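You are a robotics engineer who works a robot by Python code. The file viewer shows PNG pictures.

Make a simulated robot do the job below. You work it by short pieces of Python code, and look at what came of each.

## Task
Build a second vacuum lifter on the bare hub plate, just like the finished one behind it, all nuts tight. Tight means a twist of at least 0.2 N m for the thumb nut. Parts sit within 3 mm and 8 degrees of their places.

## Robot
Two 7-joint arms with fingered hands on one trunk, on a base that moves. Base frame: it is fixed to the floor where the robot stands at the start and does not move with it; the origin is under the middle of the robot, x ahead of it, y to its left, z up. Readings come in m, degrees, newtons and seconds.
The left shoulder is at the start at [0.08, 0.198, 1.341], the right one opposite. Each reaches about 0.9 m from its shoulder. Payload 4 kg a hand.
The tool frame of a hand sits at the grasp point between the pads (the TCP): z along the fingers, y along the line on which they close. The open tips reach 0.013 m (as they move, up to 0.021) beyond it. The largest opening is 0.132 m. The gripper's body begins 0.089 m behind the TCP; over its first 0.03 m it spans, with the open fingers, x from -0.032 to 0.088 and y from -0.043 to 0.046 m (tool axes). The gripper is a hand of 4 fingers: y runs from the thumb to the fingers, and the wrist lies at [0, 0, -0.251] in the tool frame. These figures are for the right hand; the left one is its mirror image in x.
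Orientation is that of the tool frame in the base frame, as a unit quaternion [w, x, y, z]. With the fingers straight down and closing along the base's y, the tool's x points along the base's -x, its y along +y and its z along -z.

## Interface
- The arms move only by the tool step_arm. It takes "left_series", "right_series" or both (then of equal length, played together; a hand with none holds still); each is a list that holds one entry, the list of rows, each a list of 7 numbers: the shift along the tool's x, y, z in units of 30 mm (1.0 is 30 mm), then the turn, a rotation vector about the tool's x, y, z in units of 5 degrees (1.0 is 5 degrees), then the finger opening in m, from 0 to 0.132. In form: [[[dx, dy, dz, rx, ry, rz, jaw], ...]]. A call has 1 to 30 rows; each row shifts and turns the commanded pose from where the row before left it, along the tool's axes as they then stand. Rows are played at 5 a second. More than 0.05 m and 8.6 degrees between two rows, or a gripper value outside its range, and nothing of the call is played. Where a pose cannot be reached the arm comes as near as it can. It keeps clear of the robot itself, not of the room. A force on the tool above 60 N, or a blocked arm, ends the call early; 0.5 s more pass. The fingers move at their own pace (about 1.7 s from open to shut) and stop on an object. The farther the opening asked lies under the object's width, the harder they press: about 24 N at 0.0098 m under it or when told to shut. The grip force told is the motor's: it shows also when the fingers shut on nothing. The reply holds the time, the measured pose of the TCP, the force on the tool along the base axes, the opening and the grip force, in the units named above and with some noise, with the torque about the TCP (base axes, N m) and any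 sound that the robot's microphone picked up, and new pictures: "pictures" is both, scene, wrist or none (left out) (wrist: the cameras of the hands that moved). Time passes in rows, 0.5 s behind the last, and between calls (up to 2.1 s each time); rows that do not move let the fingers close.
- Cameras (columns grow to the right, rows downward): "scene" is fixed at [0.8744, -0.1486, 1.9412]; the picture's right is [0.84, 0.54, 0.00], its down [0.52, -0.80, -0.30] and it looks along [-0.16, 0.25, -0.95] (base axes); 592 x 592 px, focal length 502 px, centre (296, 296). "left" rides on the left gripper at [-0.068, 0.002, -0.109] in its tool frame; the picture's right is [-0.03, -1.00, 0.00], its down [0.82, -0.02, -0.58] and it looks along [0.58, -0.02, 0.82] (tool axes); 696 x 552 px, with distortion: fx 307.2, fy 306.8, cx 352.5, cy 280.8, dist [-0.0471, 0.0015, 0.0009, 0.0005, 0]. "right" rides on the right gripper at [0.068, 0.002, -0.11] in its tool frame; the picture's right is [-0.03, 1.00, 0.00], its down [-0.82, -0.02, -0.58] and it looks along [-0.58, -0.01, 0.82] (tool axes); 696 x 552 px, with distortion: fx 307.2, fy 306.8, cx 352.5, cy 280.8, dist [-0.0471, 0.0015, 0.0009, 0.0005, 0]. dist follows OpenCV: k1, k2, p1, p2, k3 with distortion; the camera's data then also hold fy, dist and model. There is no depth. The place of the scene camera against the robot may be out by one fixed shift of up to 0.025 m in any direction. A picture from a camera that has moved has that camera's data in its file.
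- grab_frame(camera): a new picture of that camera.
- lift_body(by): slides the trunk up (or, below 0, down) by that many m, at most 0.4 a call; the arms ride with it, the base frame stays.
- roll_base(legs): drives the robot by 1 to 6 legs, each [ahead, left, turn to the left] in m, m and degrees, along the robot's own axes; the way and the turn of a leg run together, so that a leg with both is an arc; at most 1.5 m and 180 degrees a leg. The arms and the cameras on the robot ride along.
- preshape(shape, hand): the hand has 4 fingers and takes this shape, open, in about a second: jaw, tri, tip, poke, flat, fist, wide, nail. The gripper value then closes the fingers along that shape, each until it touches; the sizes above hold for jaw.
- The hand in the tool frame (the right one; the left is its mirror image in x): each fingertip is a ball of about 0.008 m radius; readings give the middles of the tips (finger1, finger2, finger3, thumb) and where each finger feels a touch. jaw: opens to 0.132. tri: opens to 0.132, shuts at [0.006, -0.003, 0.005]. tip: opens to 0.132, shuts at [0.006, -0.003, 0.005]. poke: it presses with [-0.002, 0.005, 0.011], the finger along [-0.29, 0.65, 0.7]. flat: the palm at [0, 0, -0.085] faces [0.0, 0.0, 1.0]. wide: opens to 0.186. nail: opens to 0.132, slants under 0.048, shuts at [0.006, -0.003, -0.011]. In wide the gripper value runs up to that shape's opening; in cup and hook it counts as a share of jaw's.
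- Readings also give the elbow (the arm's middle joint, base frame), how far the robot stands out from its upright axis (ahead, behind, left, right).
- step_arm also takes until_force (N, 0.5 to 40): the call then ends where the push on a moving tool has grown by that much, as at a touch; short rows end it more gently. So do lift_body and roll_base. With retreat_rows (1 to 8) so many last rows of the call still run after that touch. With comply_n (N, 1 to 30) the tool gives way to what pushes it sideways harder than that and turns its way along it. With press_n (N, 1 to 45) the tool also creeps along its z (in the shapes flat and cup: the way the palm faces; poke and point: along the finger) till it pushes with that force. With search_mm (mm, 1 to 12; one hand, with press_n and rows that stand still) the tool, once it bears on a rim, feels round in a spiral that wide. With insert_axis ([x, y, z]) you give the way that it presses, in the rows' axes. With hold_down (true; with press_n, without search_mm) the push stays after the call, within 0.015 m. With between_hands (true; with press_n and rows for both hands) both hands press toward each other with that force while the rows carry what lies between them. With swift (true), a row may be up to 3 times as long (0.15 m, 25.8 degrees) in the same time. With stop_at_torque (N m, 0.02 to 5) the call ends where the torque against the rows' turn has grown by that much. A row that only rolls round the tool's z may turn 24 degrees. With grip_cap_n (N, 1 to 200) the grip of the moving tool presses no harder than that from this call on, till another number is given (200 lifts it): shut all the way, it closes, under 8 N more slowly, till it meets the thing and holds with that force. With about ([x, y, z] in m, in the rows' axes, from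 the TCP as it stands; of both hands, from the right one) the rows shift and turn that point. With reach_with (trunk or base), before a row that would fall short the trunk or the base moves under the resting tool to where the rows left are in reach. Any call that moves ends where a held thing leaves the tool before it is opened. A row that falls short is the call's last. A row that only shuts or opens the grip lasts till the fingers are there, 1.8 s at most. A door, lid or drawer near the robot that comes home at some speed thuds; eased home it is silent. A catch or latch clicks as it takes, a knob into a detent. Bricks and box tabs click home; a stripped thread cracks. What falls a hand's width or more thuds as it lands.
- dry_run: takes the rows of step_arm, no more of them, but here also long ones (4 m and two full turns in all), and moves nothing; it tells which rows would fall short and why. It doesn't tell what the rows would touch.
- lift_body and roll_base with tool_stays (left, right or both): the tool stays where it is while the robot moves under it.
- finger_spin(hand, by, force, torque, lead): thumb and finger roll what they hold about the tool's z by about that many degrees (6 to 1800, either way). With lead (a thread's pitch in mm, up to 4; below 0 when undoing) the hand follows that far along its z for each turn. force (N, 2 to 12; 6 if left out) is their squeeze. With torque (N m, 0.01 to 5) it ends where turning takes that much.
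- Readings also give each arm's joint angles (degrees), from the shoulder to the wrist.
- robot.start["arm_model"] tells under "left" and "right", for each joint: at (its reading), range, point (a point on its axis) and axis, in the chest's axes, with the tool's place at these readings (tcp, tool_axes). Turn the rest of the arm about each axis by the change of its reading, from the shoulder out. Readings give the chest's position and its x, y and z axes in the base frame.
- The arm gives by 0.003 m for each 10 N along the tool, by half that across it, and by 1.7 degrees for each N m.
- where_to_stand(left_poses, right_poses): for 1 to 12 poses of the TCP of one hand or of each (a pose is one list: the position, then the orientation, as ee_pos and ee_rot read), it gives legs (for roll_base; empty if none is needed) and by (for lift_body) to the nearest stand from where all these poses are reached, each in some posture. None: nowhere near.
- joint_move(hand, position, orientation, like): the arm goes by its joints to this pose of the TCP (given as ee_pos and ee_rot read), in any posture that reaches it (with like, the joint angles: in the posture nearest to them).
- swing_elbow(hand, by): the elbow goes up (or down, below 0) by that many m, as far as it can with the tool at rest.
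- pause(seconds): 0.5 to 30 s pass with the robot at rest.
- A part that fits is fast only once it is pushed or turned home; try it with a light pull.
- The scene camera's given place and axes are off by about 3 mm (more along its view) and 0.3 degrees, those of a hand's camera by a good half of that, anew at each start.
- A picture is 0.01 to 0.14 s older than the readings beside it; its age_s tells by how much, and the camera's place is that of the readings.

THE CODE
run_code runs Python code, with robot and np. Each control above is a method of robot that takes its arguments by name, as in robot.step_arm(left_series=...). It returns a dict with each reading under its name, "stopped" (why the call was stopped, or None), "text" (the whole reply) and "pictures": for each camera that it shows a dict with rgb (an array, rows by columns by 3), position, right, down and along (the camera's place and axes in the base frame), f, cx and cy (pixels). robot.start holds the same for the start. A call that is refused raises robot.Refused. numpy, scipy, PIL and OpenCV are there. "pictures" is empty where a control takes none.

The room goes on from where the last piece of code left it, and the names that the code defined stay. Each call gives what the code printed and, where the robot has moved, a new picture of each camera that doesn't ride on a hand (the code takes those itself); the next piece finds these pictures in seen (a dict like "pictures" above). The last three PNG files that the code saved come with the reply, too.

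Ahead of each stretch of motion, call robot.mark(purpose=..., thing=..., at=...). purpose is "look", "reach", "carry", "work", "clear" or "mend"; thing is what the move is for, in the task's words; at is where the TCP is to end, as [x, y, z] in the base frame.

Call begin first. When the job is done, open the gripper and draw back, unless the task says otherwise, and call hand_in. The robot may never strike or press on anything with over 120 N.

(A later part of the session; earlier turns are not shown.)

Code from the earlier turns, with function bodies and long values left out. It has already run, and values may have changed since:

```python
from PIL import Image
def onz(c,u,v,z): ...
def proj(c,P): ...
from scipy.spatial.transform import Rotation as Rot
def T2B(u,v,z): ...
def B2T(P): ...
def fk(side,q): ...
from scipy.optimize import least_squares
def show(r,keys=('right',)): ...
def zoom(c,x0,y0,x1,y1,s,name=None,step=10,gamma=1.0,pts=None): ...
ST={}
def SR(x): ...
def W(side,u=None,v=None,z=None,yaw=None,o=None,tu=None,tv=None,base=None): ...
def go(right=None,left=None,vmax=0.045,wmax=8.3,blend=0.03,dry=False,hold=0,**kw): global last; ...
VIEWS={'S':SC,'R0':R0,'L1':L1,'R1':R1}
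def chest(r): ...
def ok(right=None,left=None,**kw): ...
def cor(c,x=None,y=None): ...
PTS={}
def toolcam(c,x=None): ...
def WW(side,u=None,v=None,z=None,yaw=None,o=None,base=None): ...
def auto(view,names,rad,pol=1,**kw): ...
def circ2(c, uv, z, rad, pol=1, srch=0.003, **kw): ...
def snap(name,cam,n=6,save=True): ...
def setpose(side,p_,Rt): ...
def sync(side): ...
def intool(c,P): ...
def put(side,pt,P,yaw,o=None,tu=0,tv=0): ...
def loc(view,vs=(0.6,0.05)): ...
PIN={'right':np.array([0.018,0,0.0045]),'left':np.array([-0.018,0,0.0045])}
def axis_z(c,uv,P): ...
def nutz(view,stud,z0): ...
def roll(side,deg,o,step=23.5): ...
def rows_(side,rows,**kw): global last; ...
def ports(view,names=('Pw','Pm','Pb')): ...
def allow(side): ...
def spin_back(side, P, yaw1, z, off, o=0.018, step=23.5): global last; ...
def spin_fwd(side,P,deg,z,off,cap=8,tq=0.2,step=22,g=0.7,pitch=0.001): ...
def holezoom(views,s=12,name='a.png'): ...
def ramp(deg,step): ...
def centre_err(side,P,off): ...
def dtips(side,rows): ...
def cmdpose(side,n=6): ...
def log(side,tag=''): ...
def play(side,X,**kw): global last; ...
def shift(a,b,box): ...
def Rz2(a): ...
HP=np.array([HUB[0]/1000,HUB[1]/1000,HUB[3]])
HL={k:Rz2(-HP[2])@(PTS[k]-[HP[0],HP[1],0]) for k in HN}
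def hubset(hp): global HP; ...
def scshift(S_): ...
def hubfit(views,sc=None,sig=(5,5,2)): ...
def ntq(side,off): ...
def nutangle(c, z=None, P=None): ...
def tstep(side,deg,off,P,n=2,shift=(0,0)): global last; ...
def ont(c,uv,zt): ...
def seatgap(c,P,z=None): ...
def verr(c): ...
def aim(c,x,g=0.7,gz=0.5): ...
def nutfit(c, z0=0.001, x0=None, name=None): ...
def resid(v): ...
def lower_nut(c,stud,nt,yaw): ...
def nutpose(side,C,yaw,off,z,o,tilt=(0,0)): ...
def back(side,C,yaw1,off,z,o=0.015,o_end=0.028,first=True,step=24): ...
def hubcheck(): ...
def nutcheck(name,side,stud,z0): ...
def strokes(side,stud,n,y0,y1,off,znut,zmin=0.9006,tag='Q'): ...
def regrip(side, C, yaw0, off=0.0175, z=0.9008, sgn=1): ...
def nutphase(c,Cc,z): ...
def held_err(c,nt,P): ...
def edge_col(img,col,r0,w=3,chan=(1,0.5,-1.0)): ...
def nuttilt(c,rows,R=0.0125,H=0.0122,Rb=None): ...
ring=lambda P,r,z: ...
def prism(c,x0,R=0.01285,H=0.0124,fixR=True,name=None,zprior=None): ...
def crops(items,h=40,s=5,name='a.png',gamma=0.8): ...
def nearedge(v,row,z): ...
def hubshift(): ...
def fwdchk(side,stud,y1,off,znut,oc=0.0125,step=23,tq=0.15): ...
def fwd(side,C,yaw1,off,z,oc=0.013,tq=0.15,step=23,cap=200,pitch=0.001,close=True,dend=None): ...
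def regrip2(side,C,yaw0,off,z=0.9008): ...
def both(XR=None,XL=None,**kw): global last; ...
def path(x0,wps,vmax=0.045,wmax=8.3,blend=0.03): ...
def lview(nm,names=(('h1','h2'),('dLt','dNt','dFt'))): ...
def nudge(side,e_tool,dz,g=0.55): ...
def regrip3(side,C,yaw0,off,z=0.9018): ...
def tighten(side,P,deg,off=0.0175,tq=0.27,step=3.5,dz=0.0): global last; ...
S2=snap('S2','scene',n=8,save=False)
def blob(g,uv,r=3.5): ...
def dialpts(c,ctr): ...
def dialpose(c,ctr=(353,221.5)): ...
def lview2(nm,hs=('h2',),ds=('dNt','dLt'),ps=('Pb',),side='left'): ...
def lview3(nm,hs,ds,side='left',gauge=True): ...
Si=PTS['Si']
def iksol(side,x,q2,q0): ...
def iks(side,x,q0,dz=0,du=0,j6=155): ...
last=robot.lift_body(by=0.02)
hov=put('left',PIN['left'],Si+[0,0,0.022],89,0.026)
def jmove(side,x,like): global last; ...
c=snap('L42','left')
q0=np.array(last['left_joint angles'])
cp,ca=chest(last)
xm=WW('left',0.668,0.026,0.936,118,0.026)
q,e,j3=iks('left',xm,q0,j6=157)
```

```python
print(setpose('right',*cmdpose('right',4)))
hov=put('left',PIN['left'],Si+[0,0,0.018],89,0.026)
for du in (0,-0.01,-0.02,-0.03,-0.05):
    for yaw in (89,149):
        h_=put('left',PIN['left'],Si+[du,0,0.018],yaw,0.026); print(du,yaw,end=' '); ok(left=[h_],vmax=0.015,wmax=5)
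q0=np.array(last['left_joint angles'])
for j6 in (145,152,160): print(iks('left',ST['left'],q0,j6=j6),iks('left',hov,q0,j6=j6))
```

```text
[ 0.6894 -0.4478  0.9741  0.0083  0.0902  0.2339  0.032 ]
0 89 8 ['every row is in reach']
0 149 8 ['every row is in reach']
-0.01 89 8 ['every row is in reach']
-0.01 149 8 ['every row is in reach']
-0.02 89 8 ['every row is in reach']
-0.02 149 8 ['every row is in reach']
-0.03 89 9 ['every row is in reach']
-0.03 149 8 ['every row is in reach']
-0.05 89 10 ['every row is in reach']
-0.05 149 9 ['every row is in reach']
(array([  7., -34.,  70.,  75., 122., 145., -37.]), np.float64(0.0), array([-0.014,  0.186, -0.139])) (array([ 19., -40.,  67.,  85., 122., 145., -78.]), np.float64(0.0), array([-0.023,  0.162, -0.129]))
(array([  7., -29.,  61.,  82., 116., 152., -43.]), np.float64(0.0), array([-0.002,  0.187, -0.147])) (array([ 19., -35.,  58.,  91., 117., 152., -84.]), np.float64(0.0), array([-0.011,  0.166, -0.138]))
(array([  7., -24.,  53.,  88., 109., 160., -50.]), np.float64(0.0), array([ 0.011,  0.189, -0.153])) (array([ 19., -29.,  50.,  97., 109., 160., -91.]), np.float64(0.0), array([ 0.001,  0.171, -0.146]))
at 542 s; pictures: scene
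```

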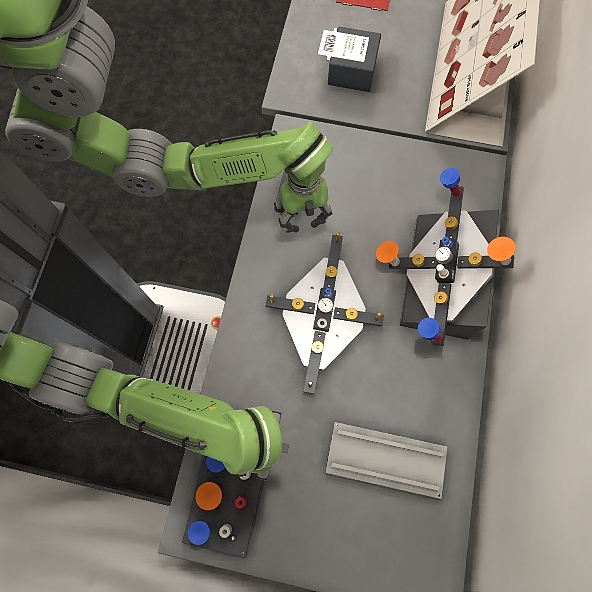

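```python
def iks(side,x,q0,dz=0,du=0,j6=155,dv=0):
    cp=np.array(last['chest position'])+[0,0,dz]+T2B(du,dv,0); ca=np.array(last['chest axes']).T
    pt=ca.T@(T2B(*x[:3])-cp); Rt=ca.T@SR(x)
    def f(q):
        p_,R_,_,_=fk(side,q); return np.r_[(p_-pt)*1000,np.degrees(Rot.from_matrix(R_.T@Rt).as_rotvec()),(q[5]-j6)*0.05]
    s=least_squares(f,q0); return s.x.round(0),round(abs(s.fun[:6]).max(),1),fk(side,s.x)[2][2].round(3)
ql=np.array(last['left_joint angles']); qr=np.array(last['right_joint angles'])
T_=[('left','sil',WW('left',0.62,0.082,0.935,89),148),('left','Pw',WW('left',0.754,-0.203,0.922,90),130),
 ('right','cup1',WW('right',0.61,-0.434,0.93,0),148),('right','cup2',WW('right',0.61,-0.50,0.935,0),148),('right','cup4',WW('right',0.61,-0.632,0.90,0),140),
 ('right','far',WW('right',0.875,-0.165,0.912,60),115),('right','farH',WW('right',0.867,-0.15,0.99,60),130),('right','left',WW('right',0.76,0.0,0.912,60),115),('right','near',WW('right',0.655,-0.154,0.99,0),148),('right','rgt',WW('right',0.775,-0.318,0.912,0),135)]
for du,dv,dz in ((0,0,0),(-0.02,0.12,0),(-0.03,0.16,0),(-0.03,0.16,-0.015),(-0.01,0.19,-0.015)):
    print(du,dv,dz)
    for s,nm,x,j6 in T_:
        q,e,j3=iks(s,x,ql if s=='left' else qr,dz,du,j6,dv); print('   ',nm,q.astype(int),e,j3[:2])
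```

```text
0 0 0
    sil [ 19 -40  67  85 120 148 -80] 0.0 [-0.022  0.163]
    Pw [-24  -4  62  45 133 130 -23] 0.0 [0.069 0.202]
    cup1 [  5 -44  64  93 120 148  25] 0.0 [-0.037 -0.187]
    cup2 [ 18 -43  67  88 120 148  12] 0.0 [-0.029 -0.162]
    cup4 [ 40 -25  56  78 126 140  -3] 0.0 [ 0.025 -0.153]
    far [-25  49   3  42 142 115  17] 0.0 [ 0.195 -0.145]
    farH [-26  43  23  37 133 130   9] 0.0 [ 0.182 -0.147]
    left [-44  48   5  41 142 115  36] 0.0 [ 0.169 -0.11 ]
    near [-39 -19  81  51 120 148  69] 0.0 [ 0.037 -0.232]
    rgt [-12  -3  52  57 130 135  52] 0.0 [ 0.071 -0.199]
-0.02 0.12 0
    sil [ -4 -39  67  84 120 148 -57] 0.0 [-0.026  0.205]
    Pw [-35  26  27  51 133 130 -12] 0.0 [0.138 0.156]
    cup1 [ 26 -33  64  82 120 148   4] 0.0 [-0.002 -0.157]
    cup2 [ 36 -25  63  74 120 148  -6] 0.0 [ 0.022 -0.156]
    cup4 [ 50   5  33  71 126 140 -14] 0.0 [ 0.088 -0.209]
    far [-13  35  27  32 142 115   5] 0.0 [ 0.173 -0.176]
    farH [-14  32  41  31 133 130  -2] 0.0 [ 0.164 -0.176]
    left [-33  17  52  24 142 115  25] 0.0 [ 0.121 -0.17 ]
    near [-22 -33  88  58 120 148  52] 0.0 [-0.006 -0.232]
    rgt [  4   1  48  57 130 135  36] 0.0 [ 0.081 -0.198]
-0.03 0.16 0
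    sil [-11 -35  67  81 120 148 -50] 0.0 [-0.016  0.217]
    Pw [-38  50 -12  65 134 128  -8] 0.0 [0.179 0.119]
    cup1 [ 32 -25  61  77 120 148  -2] 0.0 [ 0.018 -0.16 ]
    cup2 [ 40 -16  58  70 120 148 -10] 0.0 [ 0.044 -0.168]
    cup4 [ 52  22  11  76 126 140 -16] 0.0 [ 0.117 -0.247]
    far [ -8  36  25  33 142 115   1] 0.0 [ 0.178 -0.183]
    farH [-10  32  40  31 133 130  -7] 0.0 [ 0.167 -0.182]
    left [-29  13  58  23 142 115  21] 0.0 [ 0.112 -0.179]
    near [-16 -34  89  58 120 148  46] 0.0 [-0.013 -0.223]
    rgt [  8   6  43  58 130 135  31] 0.0 [ 0.095 -0.2  ]
-0.03 0.16 -0.015
    sil [-11 -39  74  77 120 148 -50] 0.0 [-0.024  0.218]
    Pw [-38  40   9  54 133 130  -9] 0.0 [0.164 0.13 ]
    cup1 [ 32 -29  69  72 120 148  -2] 0.0 [ 0.01  -0.155]
    cup2 [ 40 -19  66  66 120 148 -10] 0.0 [ 0.038 -0.163]
    cup4 [ 52  15  27  67 126 140 -16] 0.0 [ 0.106 -0.233]
    far [ -8  35  33  26 142 115   1] 0.0 [ 0.173 -0.184]
    farH [-10  32  46  26 133 130  -7] 0.0 [ 0.166 -0.182]
    left [-29  13  63  18 142 115  21] 0.0 [ 0.111 -0.18 ]
    near [-16 -36  95  54 120 148  46] 0.0 [-0.017 -0.224]
    rgt [  8   3  51  52 130 135  31] 0.0 [ 0.088 -0.199]
-0.01 0.19 -0.015
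    sil [-18 -42  75  80 120 148 -44] 0.0 [-0.027  0.231]
    Pw [-42  44   2  57 133 130  -5] 0.0 [0.166 0.12 ]
    cup1 [ 38 -29  69  72 120 148  -7] 0.0 [ 0.015 -0.148]
    cup2 [ 45 -17  65  65 120 148 -15] 0.0 [ 0.044 -0.163]
    cup4 [ 56  21  19  69 126 140 -20] 0.0 [ 0.113 -0.248]
    far [ -6  24  48  22 142 115  -2] 0.0 [ 0.148 -0.191]
    farH [ -7  23  59  21 133 130  -9] 0.0 [ 0.143 -0.189]
    left [-27   2  76  17 142 115  19] 0.0 [ 0.083 -0.195]
    near [-11 -45  98  60 120 148  42] 0.0 [-0.038 -0.221]
    rgt [ 13  -2  56  52 130 135  27] 0.0 [ 0.073 -0.196]
at 542 s; pictures: none, as the robot has not moved
```

```python
robot.mark(purpose='reach',thing='silencer (stand with room for the elbows)',at=T2B(*put('left',PIN['left'],Si+[0,0,-0.010],89)[:3]).tolist())
last=robot.roll_base(legs=[[-0.04,0.14,0]],tool_stays='both'); show(last,('left','right')); print(last['chest position'],last['robot x, y, heading'],B2T([*last['robot x, y, heading'][:2],0]))
for s in ('left','right'): print(setpose(s,*cmdpose(s,4)))
c=snap('L43','left')
```

```text
t 545.9 stop None
 left T[0.6665 0.0305 0.9372] rpy[  0.3  -0.  118.2] F[-0.3 -0.2 -0.1] M[-0.03  0.01  0.04] open 0.0258 grip 0.1 q[-15 -19  62  69 121 147 -17]
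 right T[ 0.6907 -0.4459  0.9744] rpy[0.2 0.3 0.2] F[ 0.3 -0.3  0.3] M[-0.04 -0.    0.02] open 0.0312 grip 0.1 q[ 25 -13  77  46 125 142  10]
  | stops so far: 2
[0.2321, 0.011, 1.3636] [0.2321, 0.0103, 21.6] [ 0.22024648 -0.07394584  0.        ]
[  0.6674   0.0292   0.9362 118.1939  -0.0456   0.1404   0.026 ]
[ 0.6903 -0.4441  0.9742  0.1851  0.117   0.2236  0.032 ]
at 546 s; pictures: scene, L43.png
```

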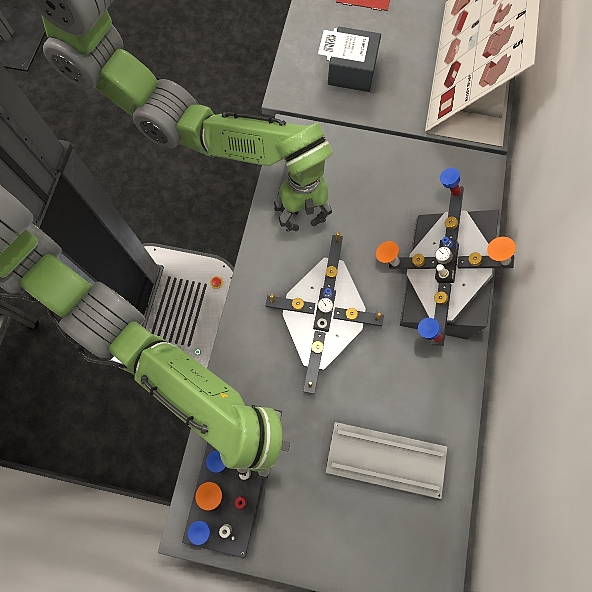

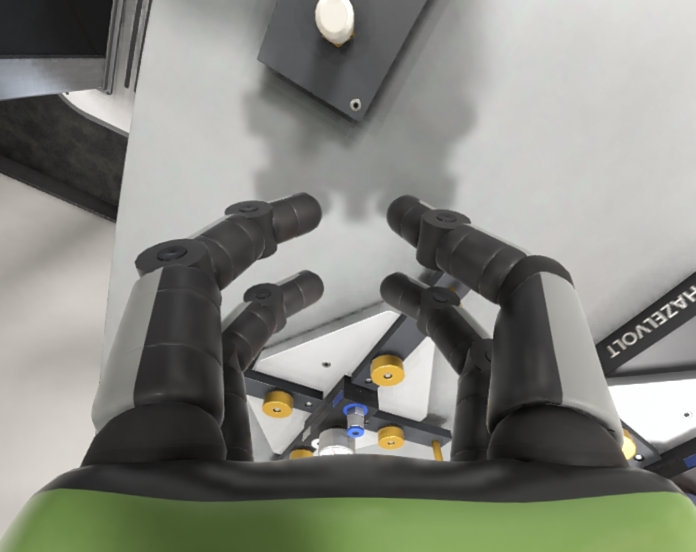

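```python
Si=np.array([0.620,0.0997,0.905]); PTS['Si']=Si
xg=put('left',PIN['left'],Si+[0,0,-0.0125],89,0.026); hov=WW('left',z=0.932,base=xg)
wp=[hov,xg]
if ok(left=wp,vmax=0.018,wmax=7,blend=0.012):
    r=go(left=wp,vmax=0.018,wmax=7,blend=0.012); log('left'); c=snap('L44','left'); zoom(c,300,165,410,265,8,'a.png',gamma=1.2)
```

```text
8 ['every row is in reach']
t 548.0 stop None
 left T[0.6207 0.0818 0.8963] rpy[ 0.3  0.2 89. ] F[-0.5 -0.4 -0.3] M[-0.02 -0.02 -0.03] open 0.0258 grip 0.0 q[ -8 -34  64  76 130 134 -43]
  | left joints allow a turn about the tool's z of: [140.0, -240.0] | stops so far: 2
  err mm left [ 1.   0.1 -0.7] rows 8
   meas-cmd  [ 0.3  0.4 -0.8]
at 548 s; pictures: scene, L44.png, a.png
```

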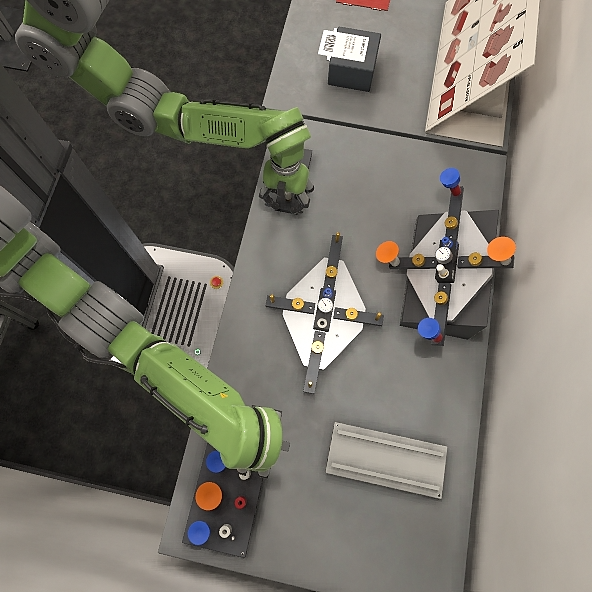

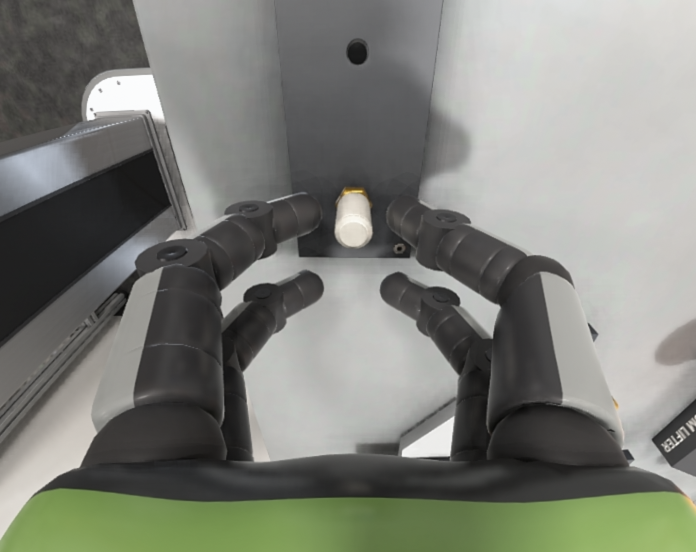

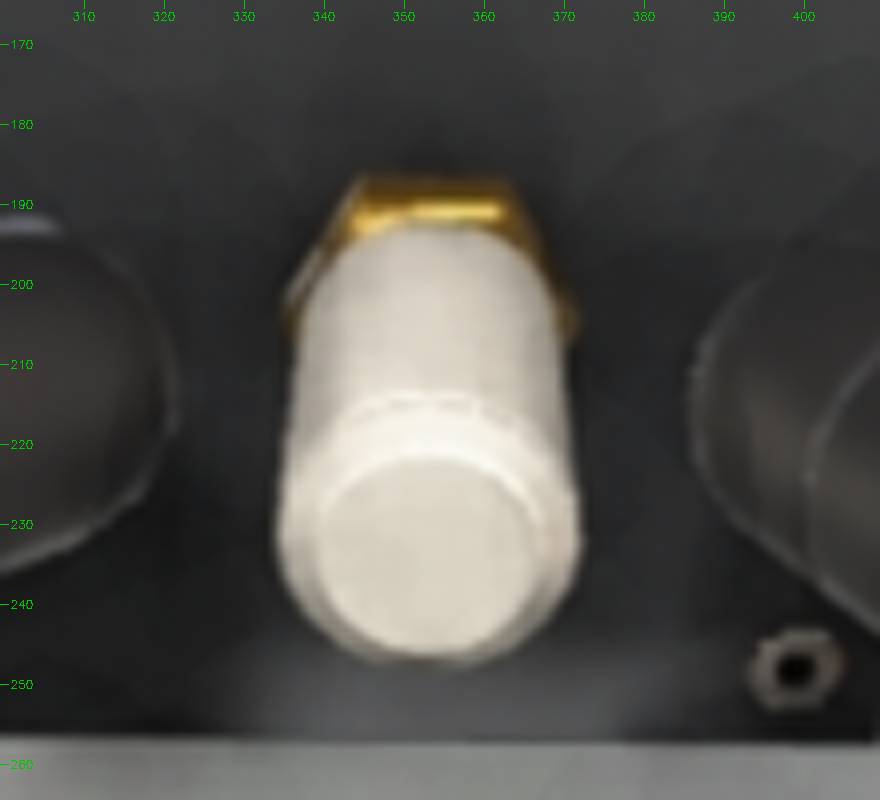

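```python
c=VIEWS['L44']; cc=cor(c)
oh=circ2(cc,(357,52),0.876,0.0038,1,srch=0.002); print(oh,(intool(c,np.r_[oh[1],0.876])*1000).round(1))
a=intool(c,B2T(onz(cc,344.3,186.5,0.876))); b=intool(c,B2T(onz(cc,363.3,187.0,0.876))); print((a*1000).round(1),(b*1000).round(1))
for z in (0.903,0.905,0.907): print(z,(intool(c,B2T(onz(cc,353.2,234.3,z)))*1000).round(1))
```

```text
(array([356.36856281,  52.41895683]), array([0.61990193, 0.15479756]), np.float64(0.0035629741076565386), np.float64(0.18373088948712135), np.float64(1.0)) [-72.7   1.1  20. ]
[-24.3   4.7  20.1] [-24.3  -3.5  20.1]
0.903 [-15.    0.7  -6.8]
0.905 [-16.    0.7  -8.8]
0.907 [-17.    0.7 -10.8]
at 548 s; pictures: none, as the robot has not moved
```

```python
x=nudge('left',np.array([0.0010,0.0005,0]),0.0,0.65); x[6]=0.021
r=play('left',[x,W('left',o=0.0,base=x),W('left',o=0.0,base=x)]); print(r['left_fingertips'],r.get('left_touch'))
c=snap('L45','left'); zoom(c,300,165,410,265,8,'a.png',gamma=1.0)
```

```text
t 549.6 stop None
 left T[0.6209 0.0812 0.8966] rpy[ 0.3  0.2 89. ] F[ 0.2 -0.1  0.6] M[-0.   -0.03  0.  ] open 0.0065 grip 13.1 q[ -8 -34  64  76 130 134 -43]
  | left joints allow a turn about the tool's z of: [140.0, -240.0] | stops so far: 2
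[[-0.0178, 0.015, 0.0054], [0.0181, 0.0067, 0.0058], [0.0185, -0.0068, 0.0066], [-0.019, -0.0143, 0.005]] [[-0.0169, 0.007, 0.0052], None, None, [-0.0178, -0.0063, 0.0057]]
at 550 s; pictures: scene, L45.png, a.png
```

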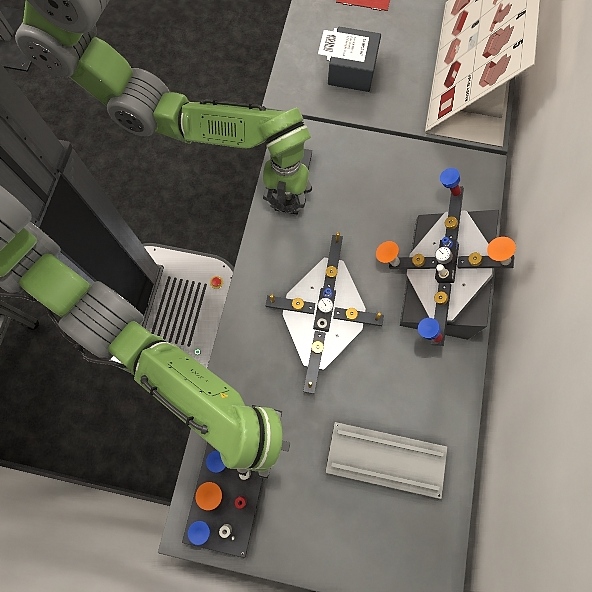

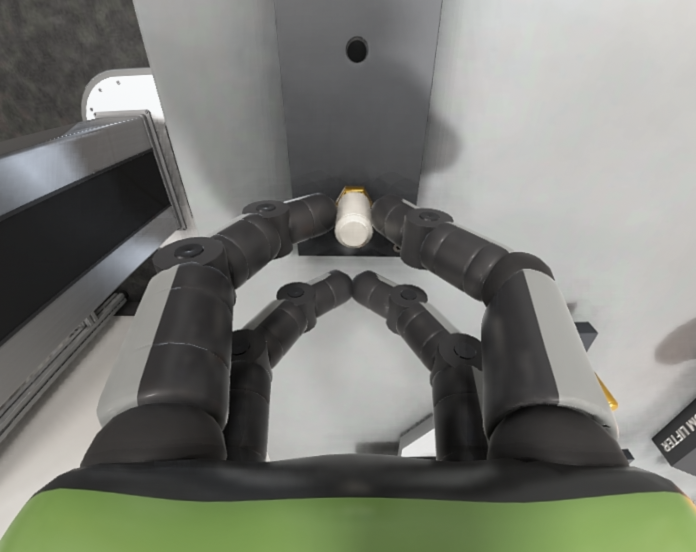

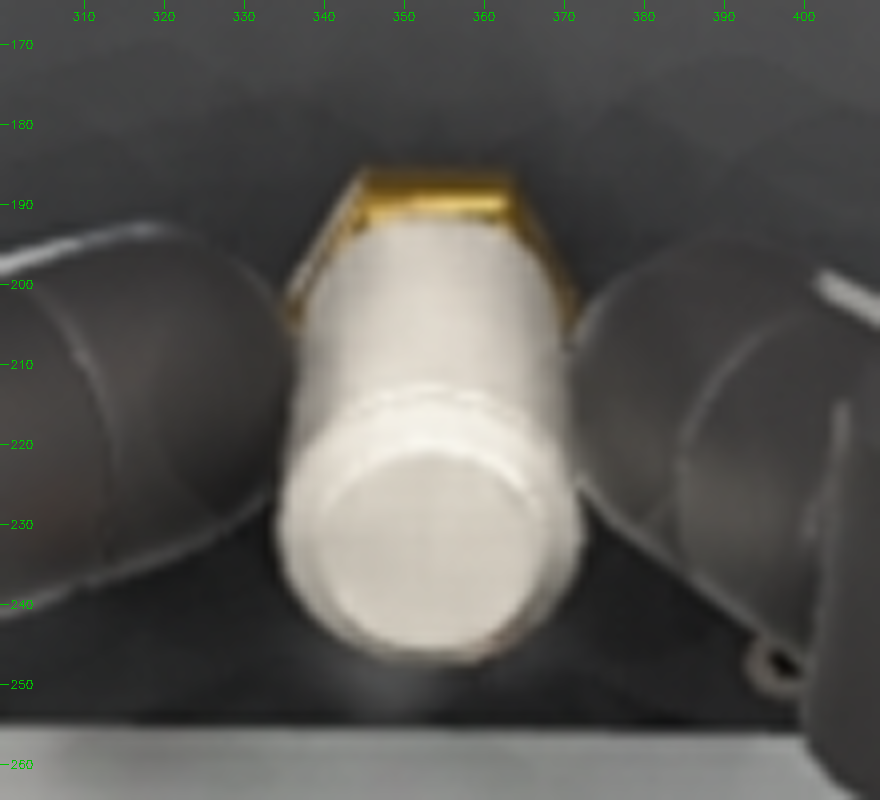

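```python
Pw=PTS['Pw']; YAW=90; TIP=np.array([-0.0177,0.0005,0.0281])
robot.mark(purpose='carry',thing='silencer to the white port',at=T2B(*put('left',TIP,Pw-[0,0,0.008],YAW)[:3]).tolist())
x0=ST['left'].copy()
XL=[W('left',z=x0[2]+dz) for dz in (0.001,0.004,0.010,0.020)]
xh=put('left',TIP,Pw+[0,-0.011,0.008],YAW)
XL+=path(XL[-1],[WW('left',z=0.972,u=0.655,v=0.03),WW('left',z=0.972,u=xh[0]-0.004,v=xh[1]+0.006,yaw=YAW),xh],vmax=0.035,blend=0.02)
both(None,XL,dry=True); r=both(None,XL); log('left')
c=snap('L46','left'); cc=cor(c)
zoom(c,280,110,430,260,6,'a.png',gamma=0.8,pts=proj(cc,np.array([T2B(*Pw)])))
```

```text
17 ['every row is in reach']
t 553.5 stop None
 left T[ 0.7538 -0.2145  0.9362] rpy[-0.  -0.2 90. ] F[-0.  -0.3  0.3] M[ 0.01  0.02 -0.01] open 0.0064 grip 23.6 q[-37  35  25  39 138 123  -6]
  | left joints allow a turn about the tool's z of: [170.0, -180.0] | stops so far: 2
   meas-cmd  [-1.6  0.6  0.4]
at 553 s; pictures: scene, L46.png, a.png
```

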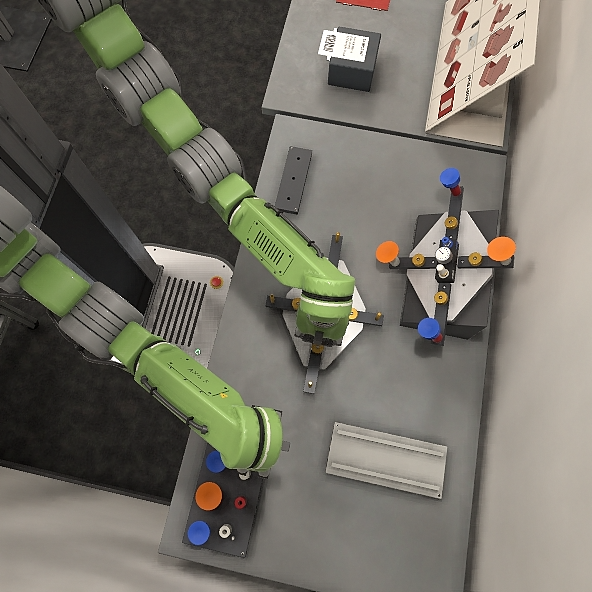

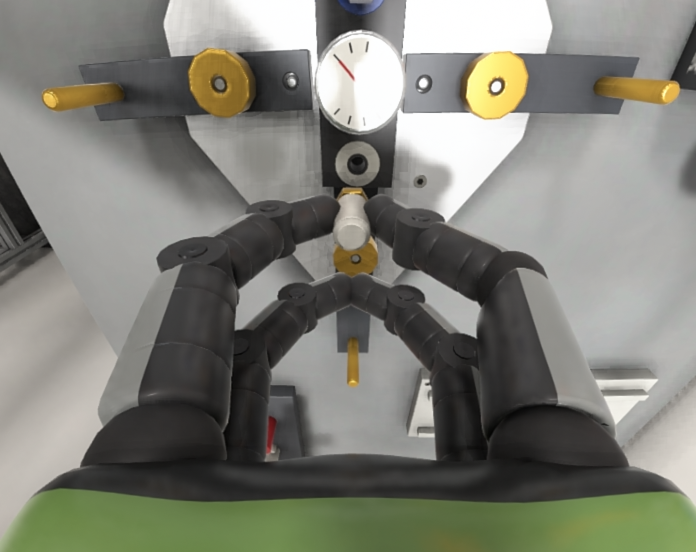

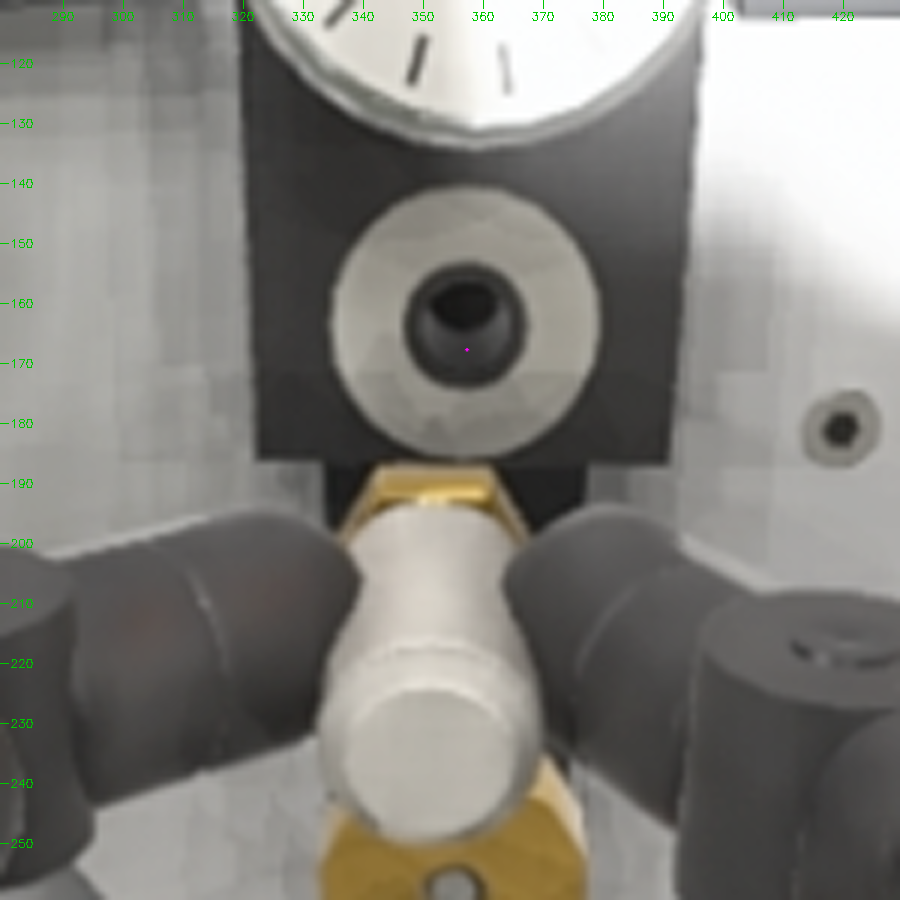

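```python
v='L46'; auto(v,['h1'],0.0017,sig=0.25); auto(v,['dNt','dFt'],0.0019,-1,sig=0.4,srch=0.0015); loc(v,vs=(1.5,0.1)); cc=cor(c)
ow=circ2(cc,(357,164),0.8997,0.0049,1,srch=0.002); print(ow); Pw=np.r_[ow[1],0.8997]; PTS['Pw']=Pw
tc=toolcam(c); tips=[]
for dz in (0,-0.001):
    zt=-0.0108+dz; zb=0.0201+dz
    top=onz(tc,351.4,236.6,zt)-onz(tc,353.4,233.5,-0.0108); bot=onz(tc,351.95,186.8,zb)-onz(tc,354.25,185.8,0.0201); b0=onz(tc,354.25,185.8,0.0201)+[0.0071,0,0]
    t=b0+bot+(bot-top)*8/31+[0,0,0.008]; tips.append(t); print(top*1000,bot*1000,t*1000)
TIP=np.mean(tips,0); print('port',(intool(c,Pw)*1000).round(1))
x=put('left',TIP,Pw+[0,0,0.004],YAW); x=aim(c,x,0.6,0.5)
r=play('left',path(ST['left'],[x],vmax=0.005)); log('left')
c=lview3('L47',['h1'],['dNt','dFt'],gauge=False); e=intool(c,Pw)-TIP; print('port - tip',(e*1000).round(1))
```

```text
L46 h1 [419.7 181.1] [ 0.7901 -0.1982] d 3.2 rms 0.02 good 1.00
L46 dNt [291.4  82. ] [ 0.7234 -0.1517] d 3.3 rms 0.08 good 1.00
L46 dFt [422.9  82.6] [ 0.783  -0.1504] d 3.9 rms 0.03 good 1.00
L46 dv [ 0.71  1.2   0.05 -0.02 -0.04  0.08] {'h1': [-0.1, 0.1], 'dNt': [0.1, -0.4], 'dFt': [0.0, 0.2]}
(array([357.09177982, 164.07964168]), array([ 0.75484134, -0.18514653]), np.float64(0.004907769466383877), np.float64(0.0020381660595881687), np.float64(1.0))
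[1.28310667 0.69763646 0.        ] [0.46825196 0.98647297 0.        ] [-17.39874498   1.47429487  28.1       ]
[ 0.7657426   0.70841028 -1.        ] [ 0.13472981  0.99448412 -1.        ] [-17.68482405   1.48159307  27.1       ]
port [-29.6  -0.9  37.2]
   view-cmd [-0.9 -0.5  1. ]
t 554.6 stop None
 left T[ 0.7576 -0.203   0.9289] rpy[-0.2  0.  90. ] F[ 0.4 -0.4 -0.6] M[-0.02 -0.02  0.  ] open 0.0064 grip 24.2 q[-36  33  26  40 138 122  -7]
  | left joints allow a turn about the tool's z of: [170.0, -180.0] | stops so far: 2
   meas-cmd  [ 0.4 -0.5 -1.6]
L47 h1 [414.3 204.5] [ 0.7913 -0.1986] d 3.2 rms 0.02 good 1.00
L47 dNt [284.6 110.5] [ 0.7246 -0.1521] d 3.8 rms 0.05 good 1.00
L47 dFt [416.5 111.3] [ 0.7844 -0.1508] d 3.8 rms 0.02 good 1.00
L47 dv [-0.46  0.73 -0.09 -0.03 -0.05  0.06] {'h1': [-0.1, 0.2], 'dNt': [0.1, -0.3], 'dFt': [-0.0, 0.0]}
port - tip [-0.9  0.4  2.4]
at 555 s; pictures: scene, a.png
```

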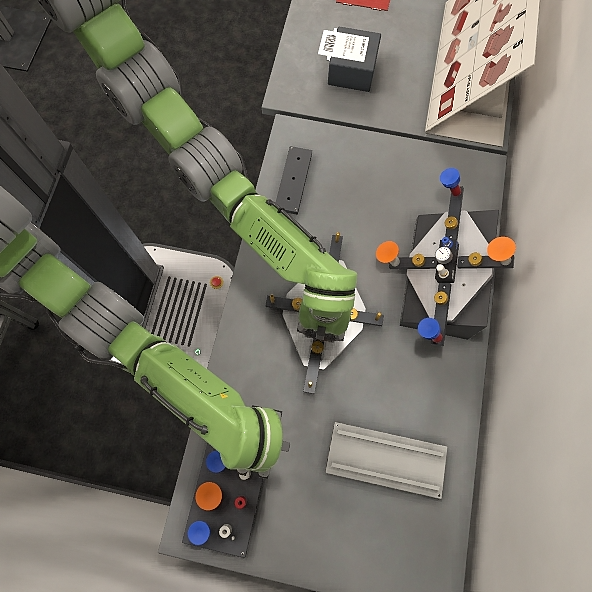

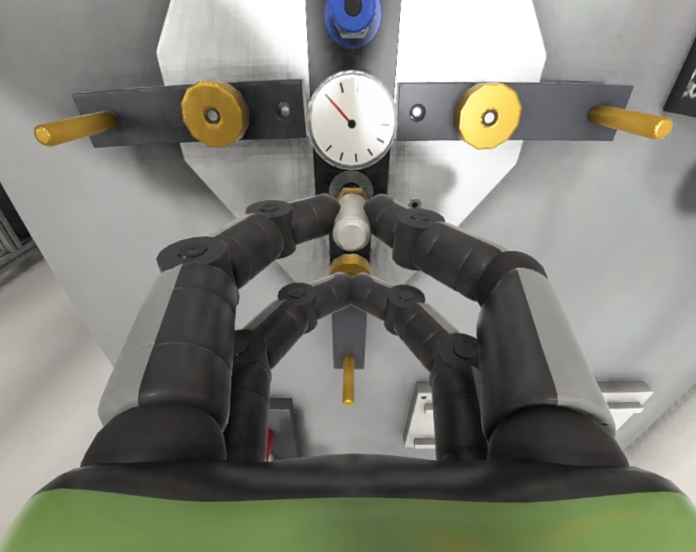

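```python
r=play('left',[nudge('left',e,-0.0006,0.65)])
c=lview3('L48',['h1'],['dNt','dFt'],gauge=False); e=intool(c,Pw)-TIP; print('port - tip',(e*1000).round(1))
if np.hypot(*e[:2])<0.0007:
    x=nudge('left',e,-0.001,0.6); X=[x]+[W('left',z=x[2]-0.002*i,base=x) for i in range(1,7)]
    r=play('left',X,until_force=4.0); print(r.get('left_touch'))
    c=lview3('L49',[],['dNt','dFt'],gauge=False); e=intool(c,Pw)-TIP; print('port - tip',(e*1000).round(1)); zoom(c,300,150,410,260,8,'b.png',gamma=0.7)
```

```text
t 555.0 stop None
 left T[ 0.7576 -0.2025  0.9288] rpy[-0.2  0.  90. ] F[-0.3 -0.1 -0.7] M[ 0.02 -0.02  0.02] open 0.0064 grip 23.7 q[-36  33  26  40 138 122  -7]
  | left joints allow a turn about the tool's z of: [170.0, -180.0] | stops so far: 2
L48 h1 [414.2 205.2] [ 0.7913 -0.1984] d 3.0 rms 0.05 good 1.00
L48 dNt [284.9 111.2] [ 0.7247 -0.1518] d 4.1 rms 0.06 good 0.96
L48 dFt [416.4 112.4] [ 0.7843 -0.1507] d 3.8 rms 0.03 good 1.00
L48 dv [-0.47  0.91 -0.08 -0.03 -0.03  0.03] {'h1': [-0.1, 0.1], 'dNt': [0.1, -0.1], 'dFt': [0.0, -0.1]}
port - tip [-0.5  0.4  2.4]
t 557.2 stop stopped in row 7 (left hand): the force on the tool changed by as much as was asked; the commanded pose now lies on the row's line, as far along as the tool got
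 left T[ 0.7576 -0.2017  0.92  ] rpy[-0.1 -0.1 90.1] F[-1.2  1.2  2.2] M[0.01 0.03 0.05] open 0.0065 grip 23.5 q[-36  34  24  40 139 120  -5]
  | left joints allow a turn about the tool's z of: [170.0, -180.0] | heard: snap | stops so far: 2 | stopped in row 7 (left hand): the force on the tool changed by as much as was asked; the commanded pose now lies on the row's line, as far along as the tool got
[[-0.018, 0.0082, 0.0041], None, None, [-0.017, -0.0062, 0.0041]]
L49 dNt [280.9 116.5] [ 0.724  -0.1519] d 4.1 rms 0.05 good 1.00
L49 dFt [420.  117.9] [ 0.7839 -0.1509] d 3.8 rms 0.06 good 1.00
L49 dv [ 0.1   0.43  0.55 -0.02  0.   -0.  ] {'dNt': [0.0, 0.0], 'dFt': [-0.0, 0.0]}
port - tip [ 0.5  0.4 -7.5]
at 557 s; pictures: scene, a.png, b.png
```

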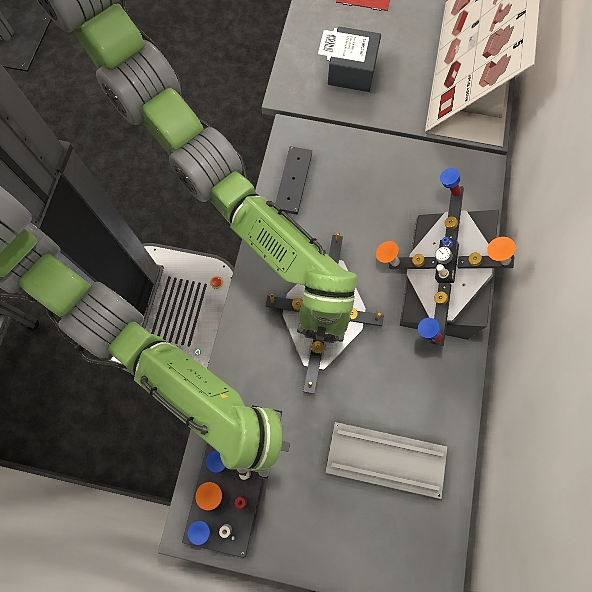

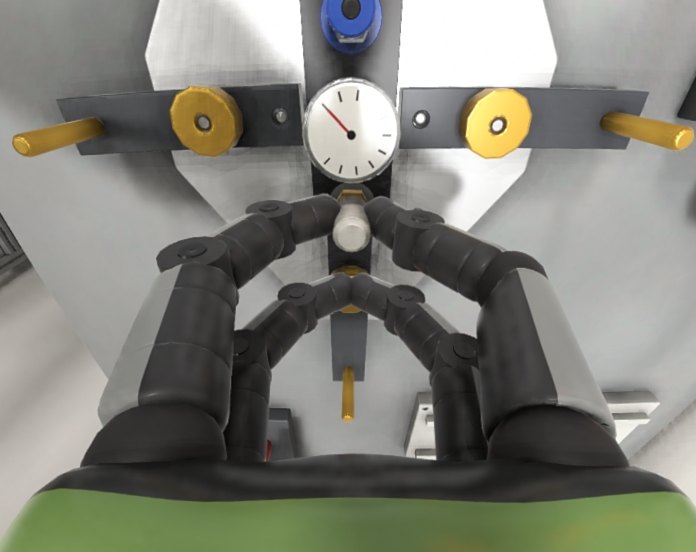

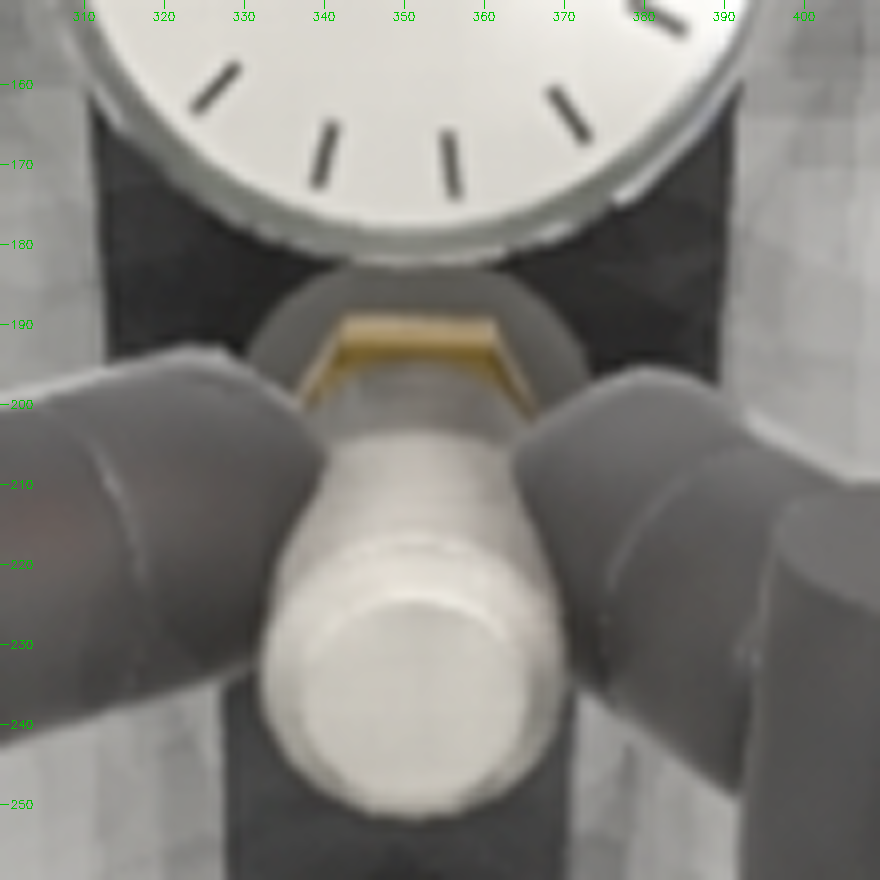

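```python
c=snap('T2','right'); print(B2T(onz(cor(S2),333,90,0.864)),B2T(onz(cor(S2),373,92,0.864)))
for nm,P0 in (('SR1',PTS['SR1']),('SW1',PTS['SW1']),('SR2',PTS['SR2']),('SW2',np.array([0.657,-0.62,0.9063]))):
    obs=[]
    for v in ('T1','T2'):
        cc=cor(VIEWS[v]); o=circ2(cc,proj(cc,T2B(*P0))[0],0.9063,0.0043,1,srch=0.005,chan=(1,0,0)); obs.append((cc,o[0])); print(nm,v,o[0].round(1),o[1].round(4),'d %.1f'%(o[2]*2000),round(o[4],2))
    PTS[nm]=np.r_[o[1],0.9063]
zoom(c,0,0,460,240,2.5,'a.png',step=20,gamma=0.8)
```

```text
[0.66434702 0.42998194 0.864     ] [0.76492315 0.44499523 0.864     ]
SR1 T1 [355.  180.8] [ 0.6719 -0.4483] d 8.6 1.0
SR1 T2 [351.2 167.8] [ 0.6717 -0.4477] d 8.6 1.0
SW1 T1 [231.9 176.4] [ 0.6675 -0.5104] d 8.6 1.0
SW1 T2 [238.7 163.5] [ 0.6673 -0.51  ] d 8.6 1.0
SR2 T1 [138.7 189.7] [ 0.672  -0.5617] d 8.5 1.0
SR2 T2 [152.8 175.8] [ 0.6719 -0.5613] d 8.5 1.0
SW2 T1 [ 29.6 166. ] [ 0.6563 -0.6157] d 8.5 1.0
SW2 T2 [ 52.1 153.3] [ 0.6561 -0.6156] d 8.5 1.0
at 557 s; pictures: T2.png, a.png
```

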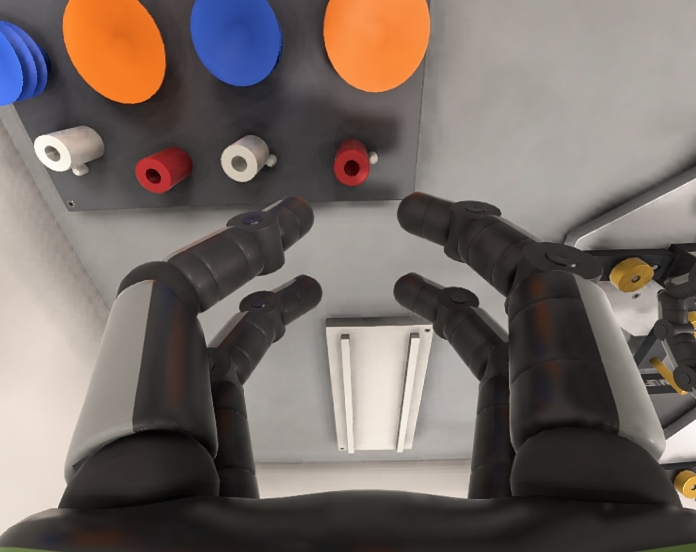

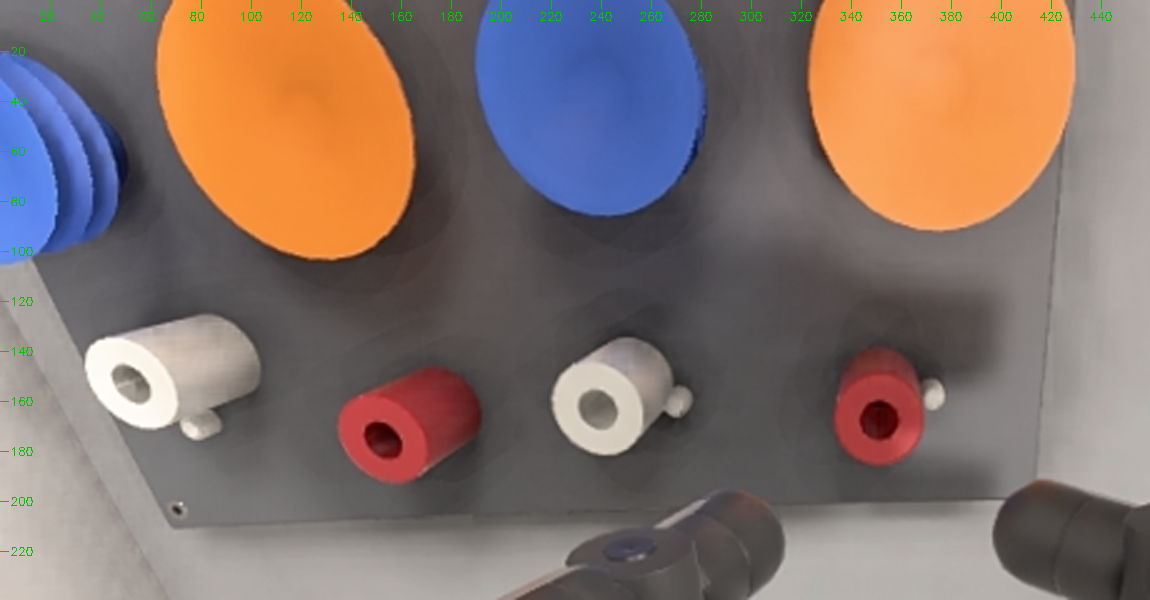

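```python
for nm,l in (('pF',(0.1133,0)),('pN',(-0.1133,0)),('pL',(0,0.1657)),('pR',(0,-0.1657))):
    PTS[nm]=Rz2(HP[2])@np.array([l[0],l[1],0.926])+[HP[0],HP[1],0]
items=[]
for v in ('L34','L35','L46','L47','L49'):
    for nm in ('pF','pN'):
        uv=proj(cor(VIEWS[v]),T2B(*PTS[nm]))[0]; items.append((v,uv)); print(v,nm,uv.round(1))
items.append(('L14',proj(cor(VIEWS['L14']),T2B(*PTS['pL']))[0])); items.append(('L15',proj(cor(VIEWS['L15']),T2B(*PTS['pL']))[0]))
ims=[]
for v,uv in items:
    u0,v0=int(uv[0])-18,int(uv[1])-18; u0=min(max(u0,0),696-36); ims.append(zoom(VIEWS[v],u0,v0,u0+36,v0+36,8,step=5,pts=[uv]))
Image.fromarray(np.vstack([np.hstack(ims[i:i+4]) for i in (0,4,8)])).save('a.png')
cc=cor(VIEWS['T2'])
for nm in ('SR1','SW1','SR2','SW2'):
    o=circ2(cc,proj(cc,T2B(*PTS[nm]))[0],0.9063,0.0095,-1,srch=0.001,chan=(1,0,0),arc=(-110,-10)); print(nm,o[1].round(4),'d %.1f'%(o[2]*2000),o[4])
```

```text
L34 pF [30.5 97.1]
L34 pN [679.5 103.9]
L35 pF [ 36.7 127.2]
L35 pN [676.6 133.5]
L46 pF [669.3 100.2]
L46 pN [44.2 94.3]
L47 pF [662.7 136. ]
L47 pN [ 36.1 130.8]
L49 pF [683.1 146.5]
L49 pN [ 14.3 140.2]
SR1 [ 0.6716 -0.4475] d 20.1 1.0
SW1 [ 0.6672 -0.5099] d 20.1 1.0
SR2 [ 0.672  -0.5617] d 19.4 1.0
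SW2 [ 0.6561 -0.6158] d 19.8 1.0
at 557 s; pictures: a.png
```

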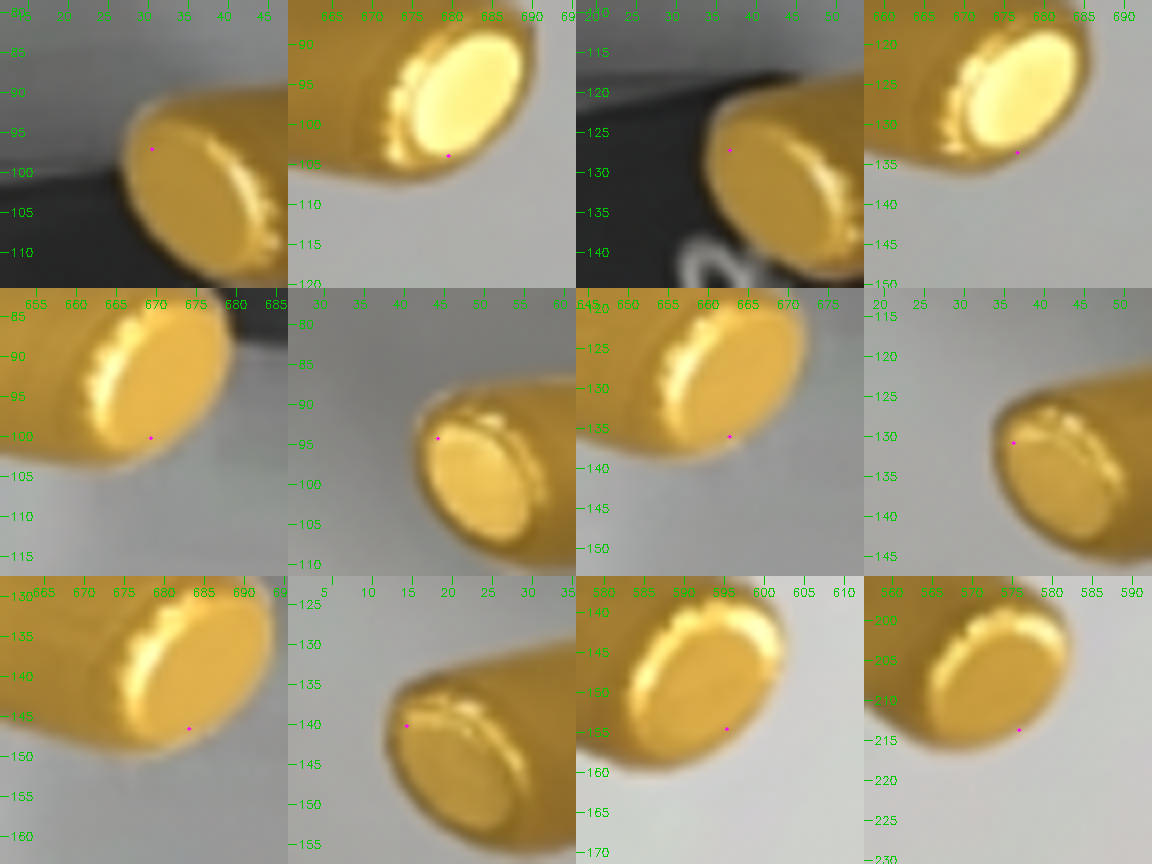

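```python
OP={'pF':{'L34':(34.8,103.5),'L35':(41,133.2),'L46':(671.5,92),'L47':(664.7,127.5),'L49':(685.2,137.8)},
    'pN':{'L34':(681.7,96.3),'L35':(677,125.5),'L46':(49.3,99.8),'L47':(41.3,135.7),'L49':(20.5,146)},
    'pL':{'L14':(592.5,149.5),'L15':(573,206.7)}}
for nm,d in OP.items():
    for v,uv in d.items():
        cc=cor(VIEWS[v]); p=B2T(onz(cc,*uv,0.926)); loc_=Rz2(-HP[2])@(p-[HP[0],HP[1],0])
        print(nm,v,p.round(4),'hub-local',(loc_[:2]*1000).round(1))
print(HP, {k:(np.array(v)*1000).round(1) for k,v in HL.items()})
```

```text
pF L34 [ 0.8667 -0.1481  0.926 ] hub-local [112.7   2.1]
pF L35 [ 0.8667 -0.1482  0.926 ] hub-local [112.7   2. ]
pF L46 [ 0.8667 -0.1475  0.926 ] hub-local [112.7   2.7]
pF L47 [ 0.8664 -0.1473  0.926 ] hub-local [112.4   2.9]
pF L49 [ 0.8664 -0.1474  0.926 ] hub-local [112.4   2.8]
pN L34 [ 0.6414 -0.1564  0.926 ] hub-local [-112.7   -2.4]
pN L35 [ 0.6422 -0.1566  0.926 ] hub-local [-111.9   -2.6]
pN L46 [ 0.6419 -0.1558  0.926 ] hub-local [-112.2   -1.9]
pN L47 [ 0.642  -0.1557  0.926 ] hub-local [-112.1   -1.7]
pN L49 [ 0.642  -0.1559  0.926 ] hub-local [-112.1   -2. ]
pL L14 [0.7496 0.012  0.926 ] hub-local [ -1.7 164.2]
pL L15 [0.7485 0.0116 0.926 ] hub-local [ -2.8 163.7]
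[ 0.75406099 -0.15208017  0.96734658] {'dLt': array([  0.,  57., 885.]), 'dRt': array([  0., -57., 885.]), 'sLt': array([  0. ,  85.1, 899.2]), 'sRt': array([  0. , -85.1, 899.2]), 'dFt': array([ 29.9,  -0. , 885. ]), 'dNt': array([-29.9,   0. , 885. ]), 'sFt': array([ 58. ,   0. , 899.2]), 'sNt': array([-58. ,  -0. , 899.2]), 'bLt': array([  0. ,  17. , 885.7]), 'bRt': array([ -0. , -17. , 885.7]), 'h1': array([ 36. , -48.1, 876.6]), 'h2': array([-36. ,  48.1, 876.6]), 'sNb': array([-58. ,  -0. , 876.4])}
at 557 s; pictures: none, as the robot has not moved
```

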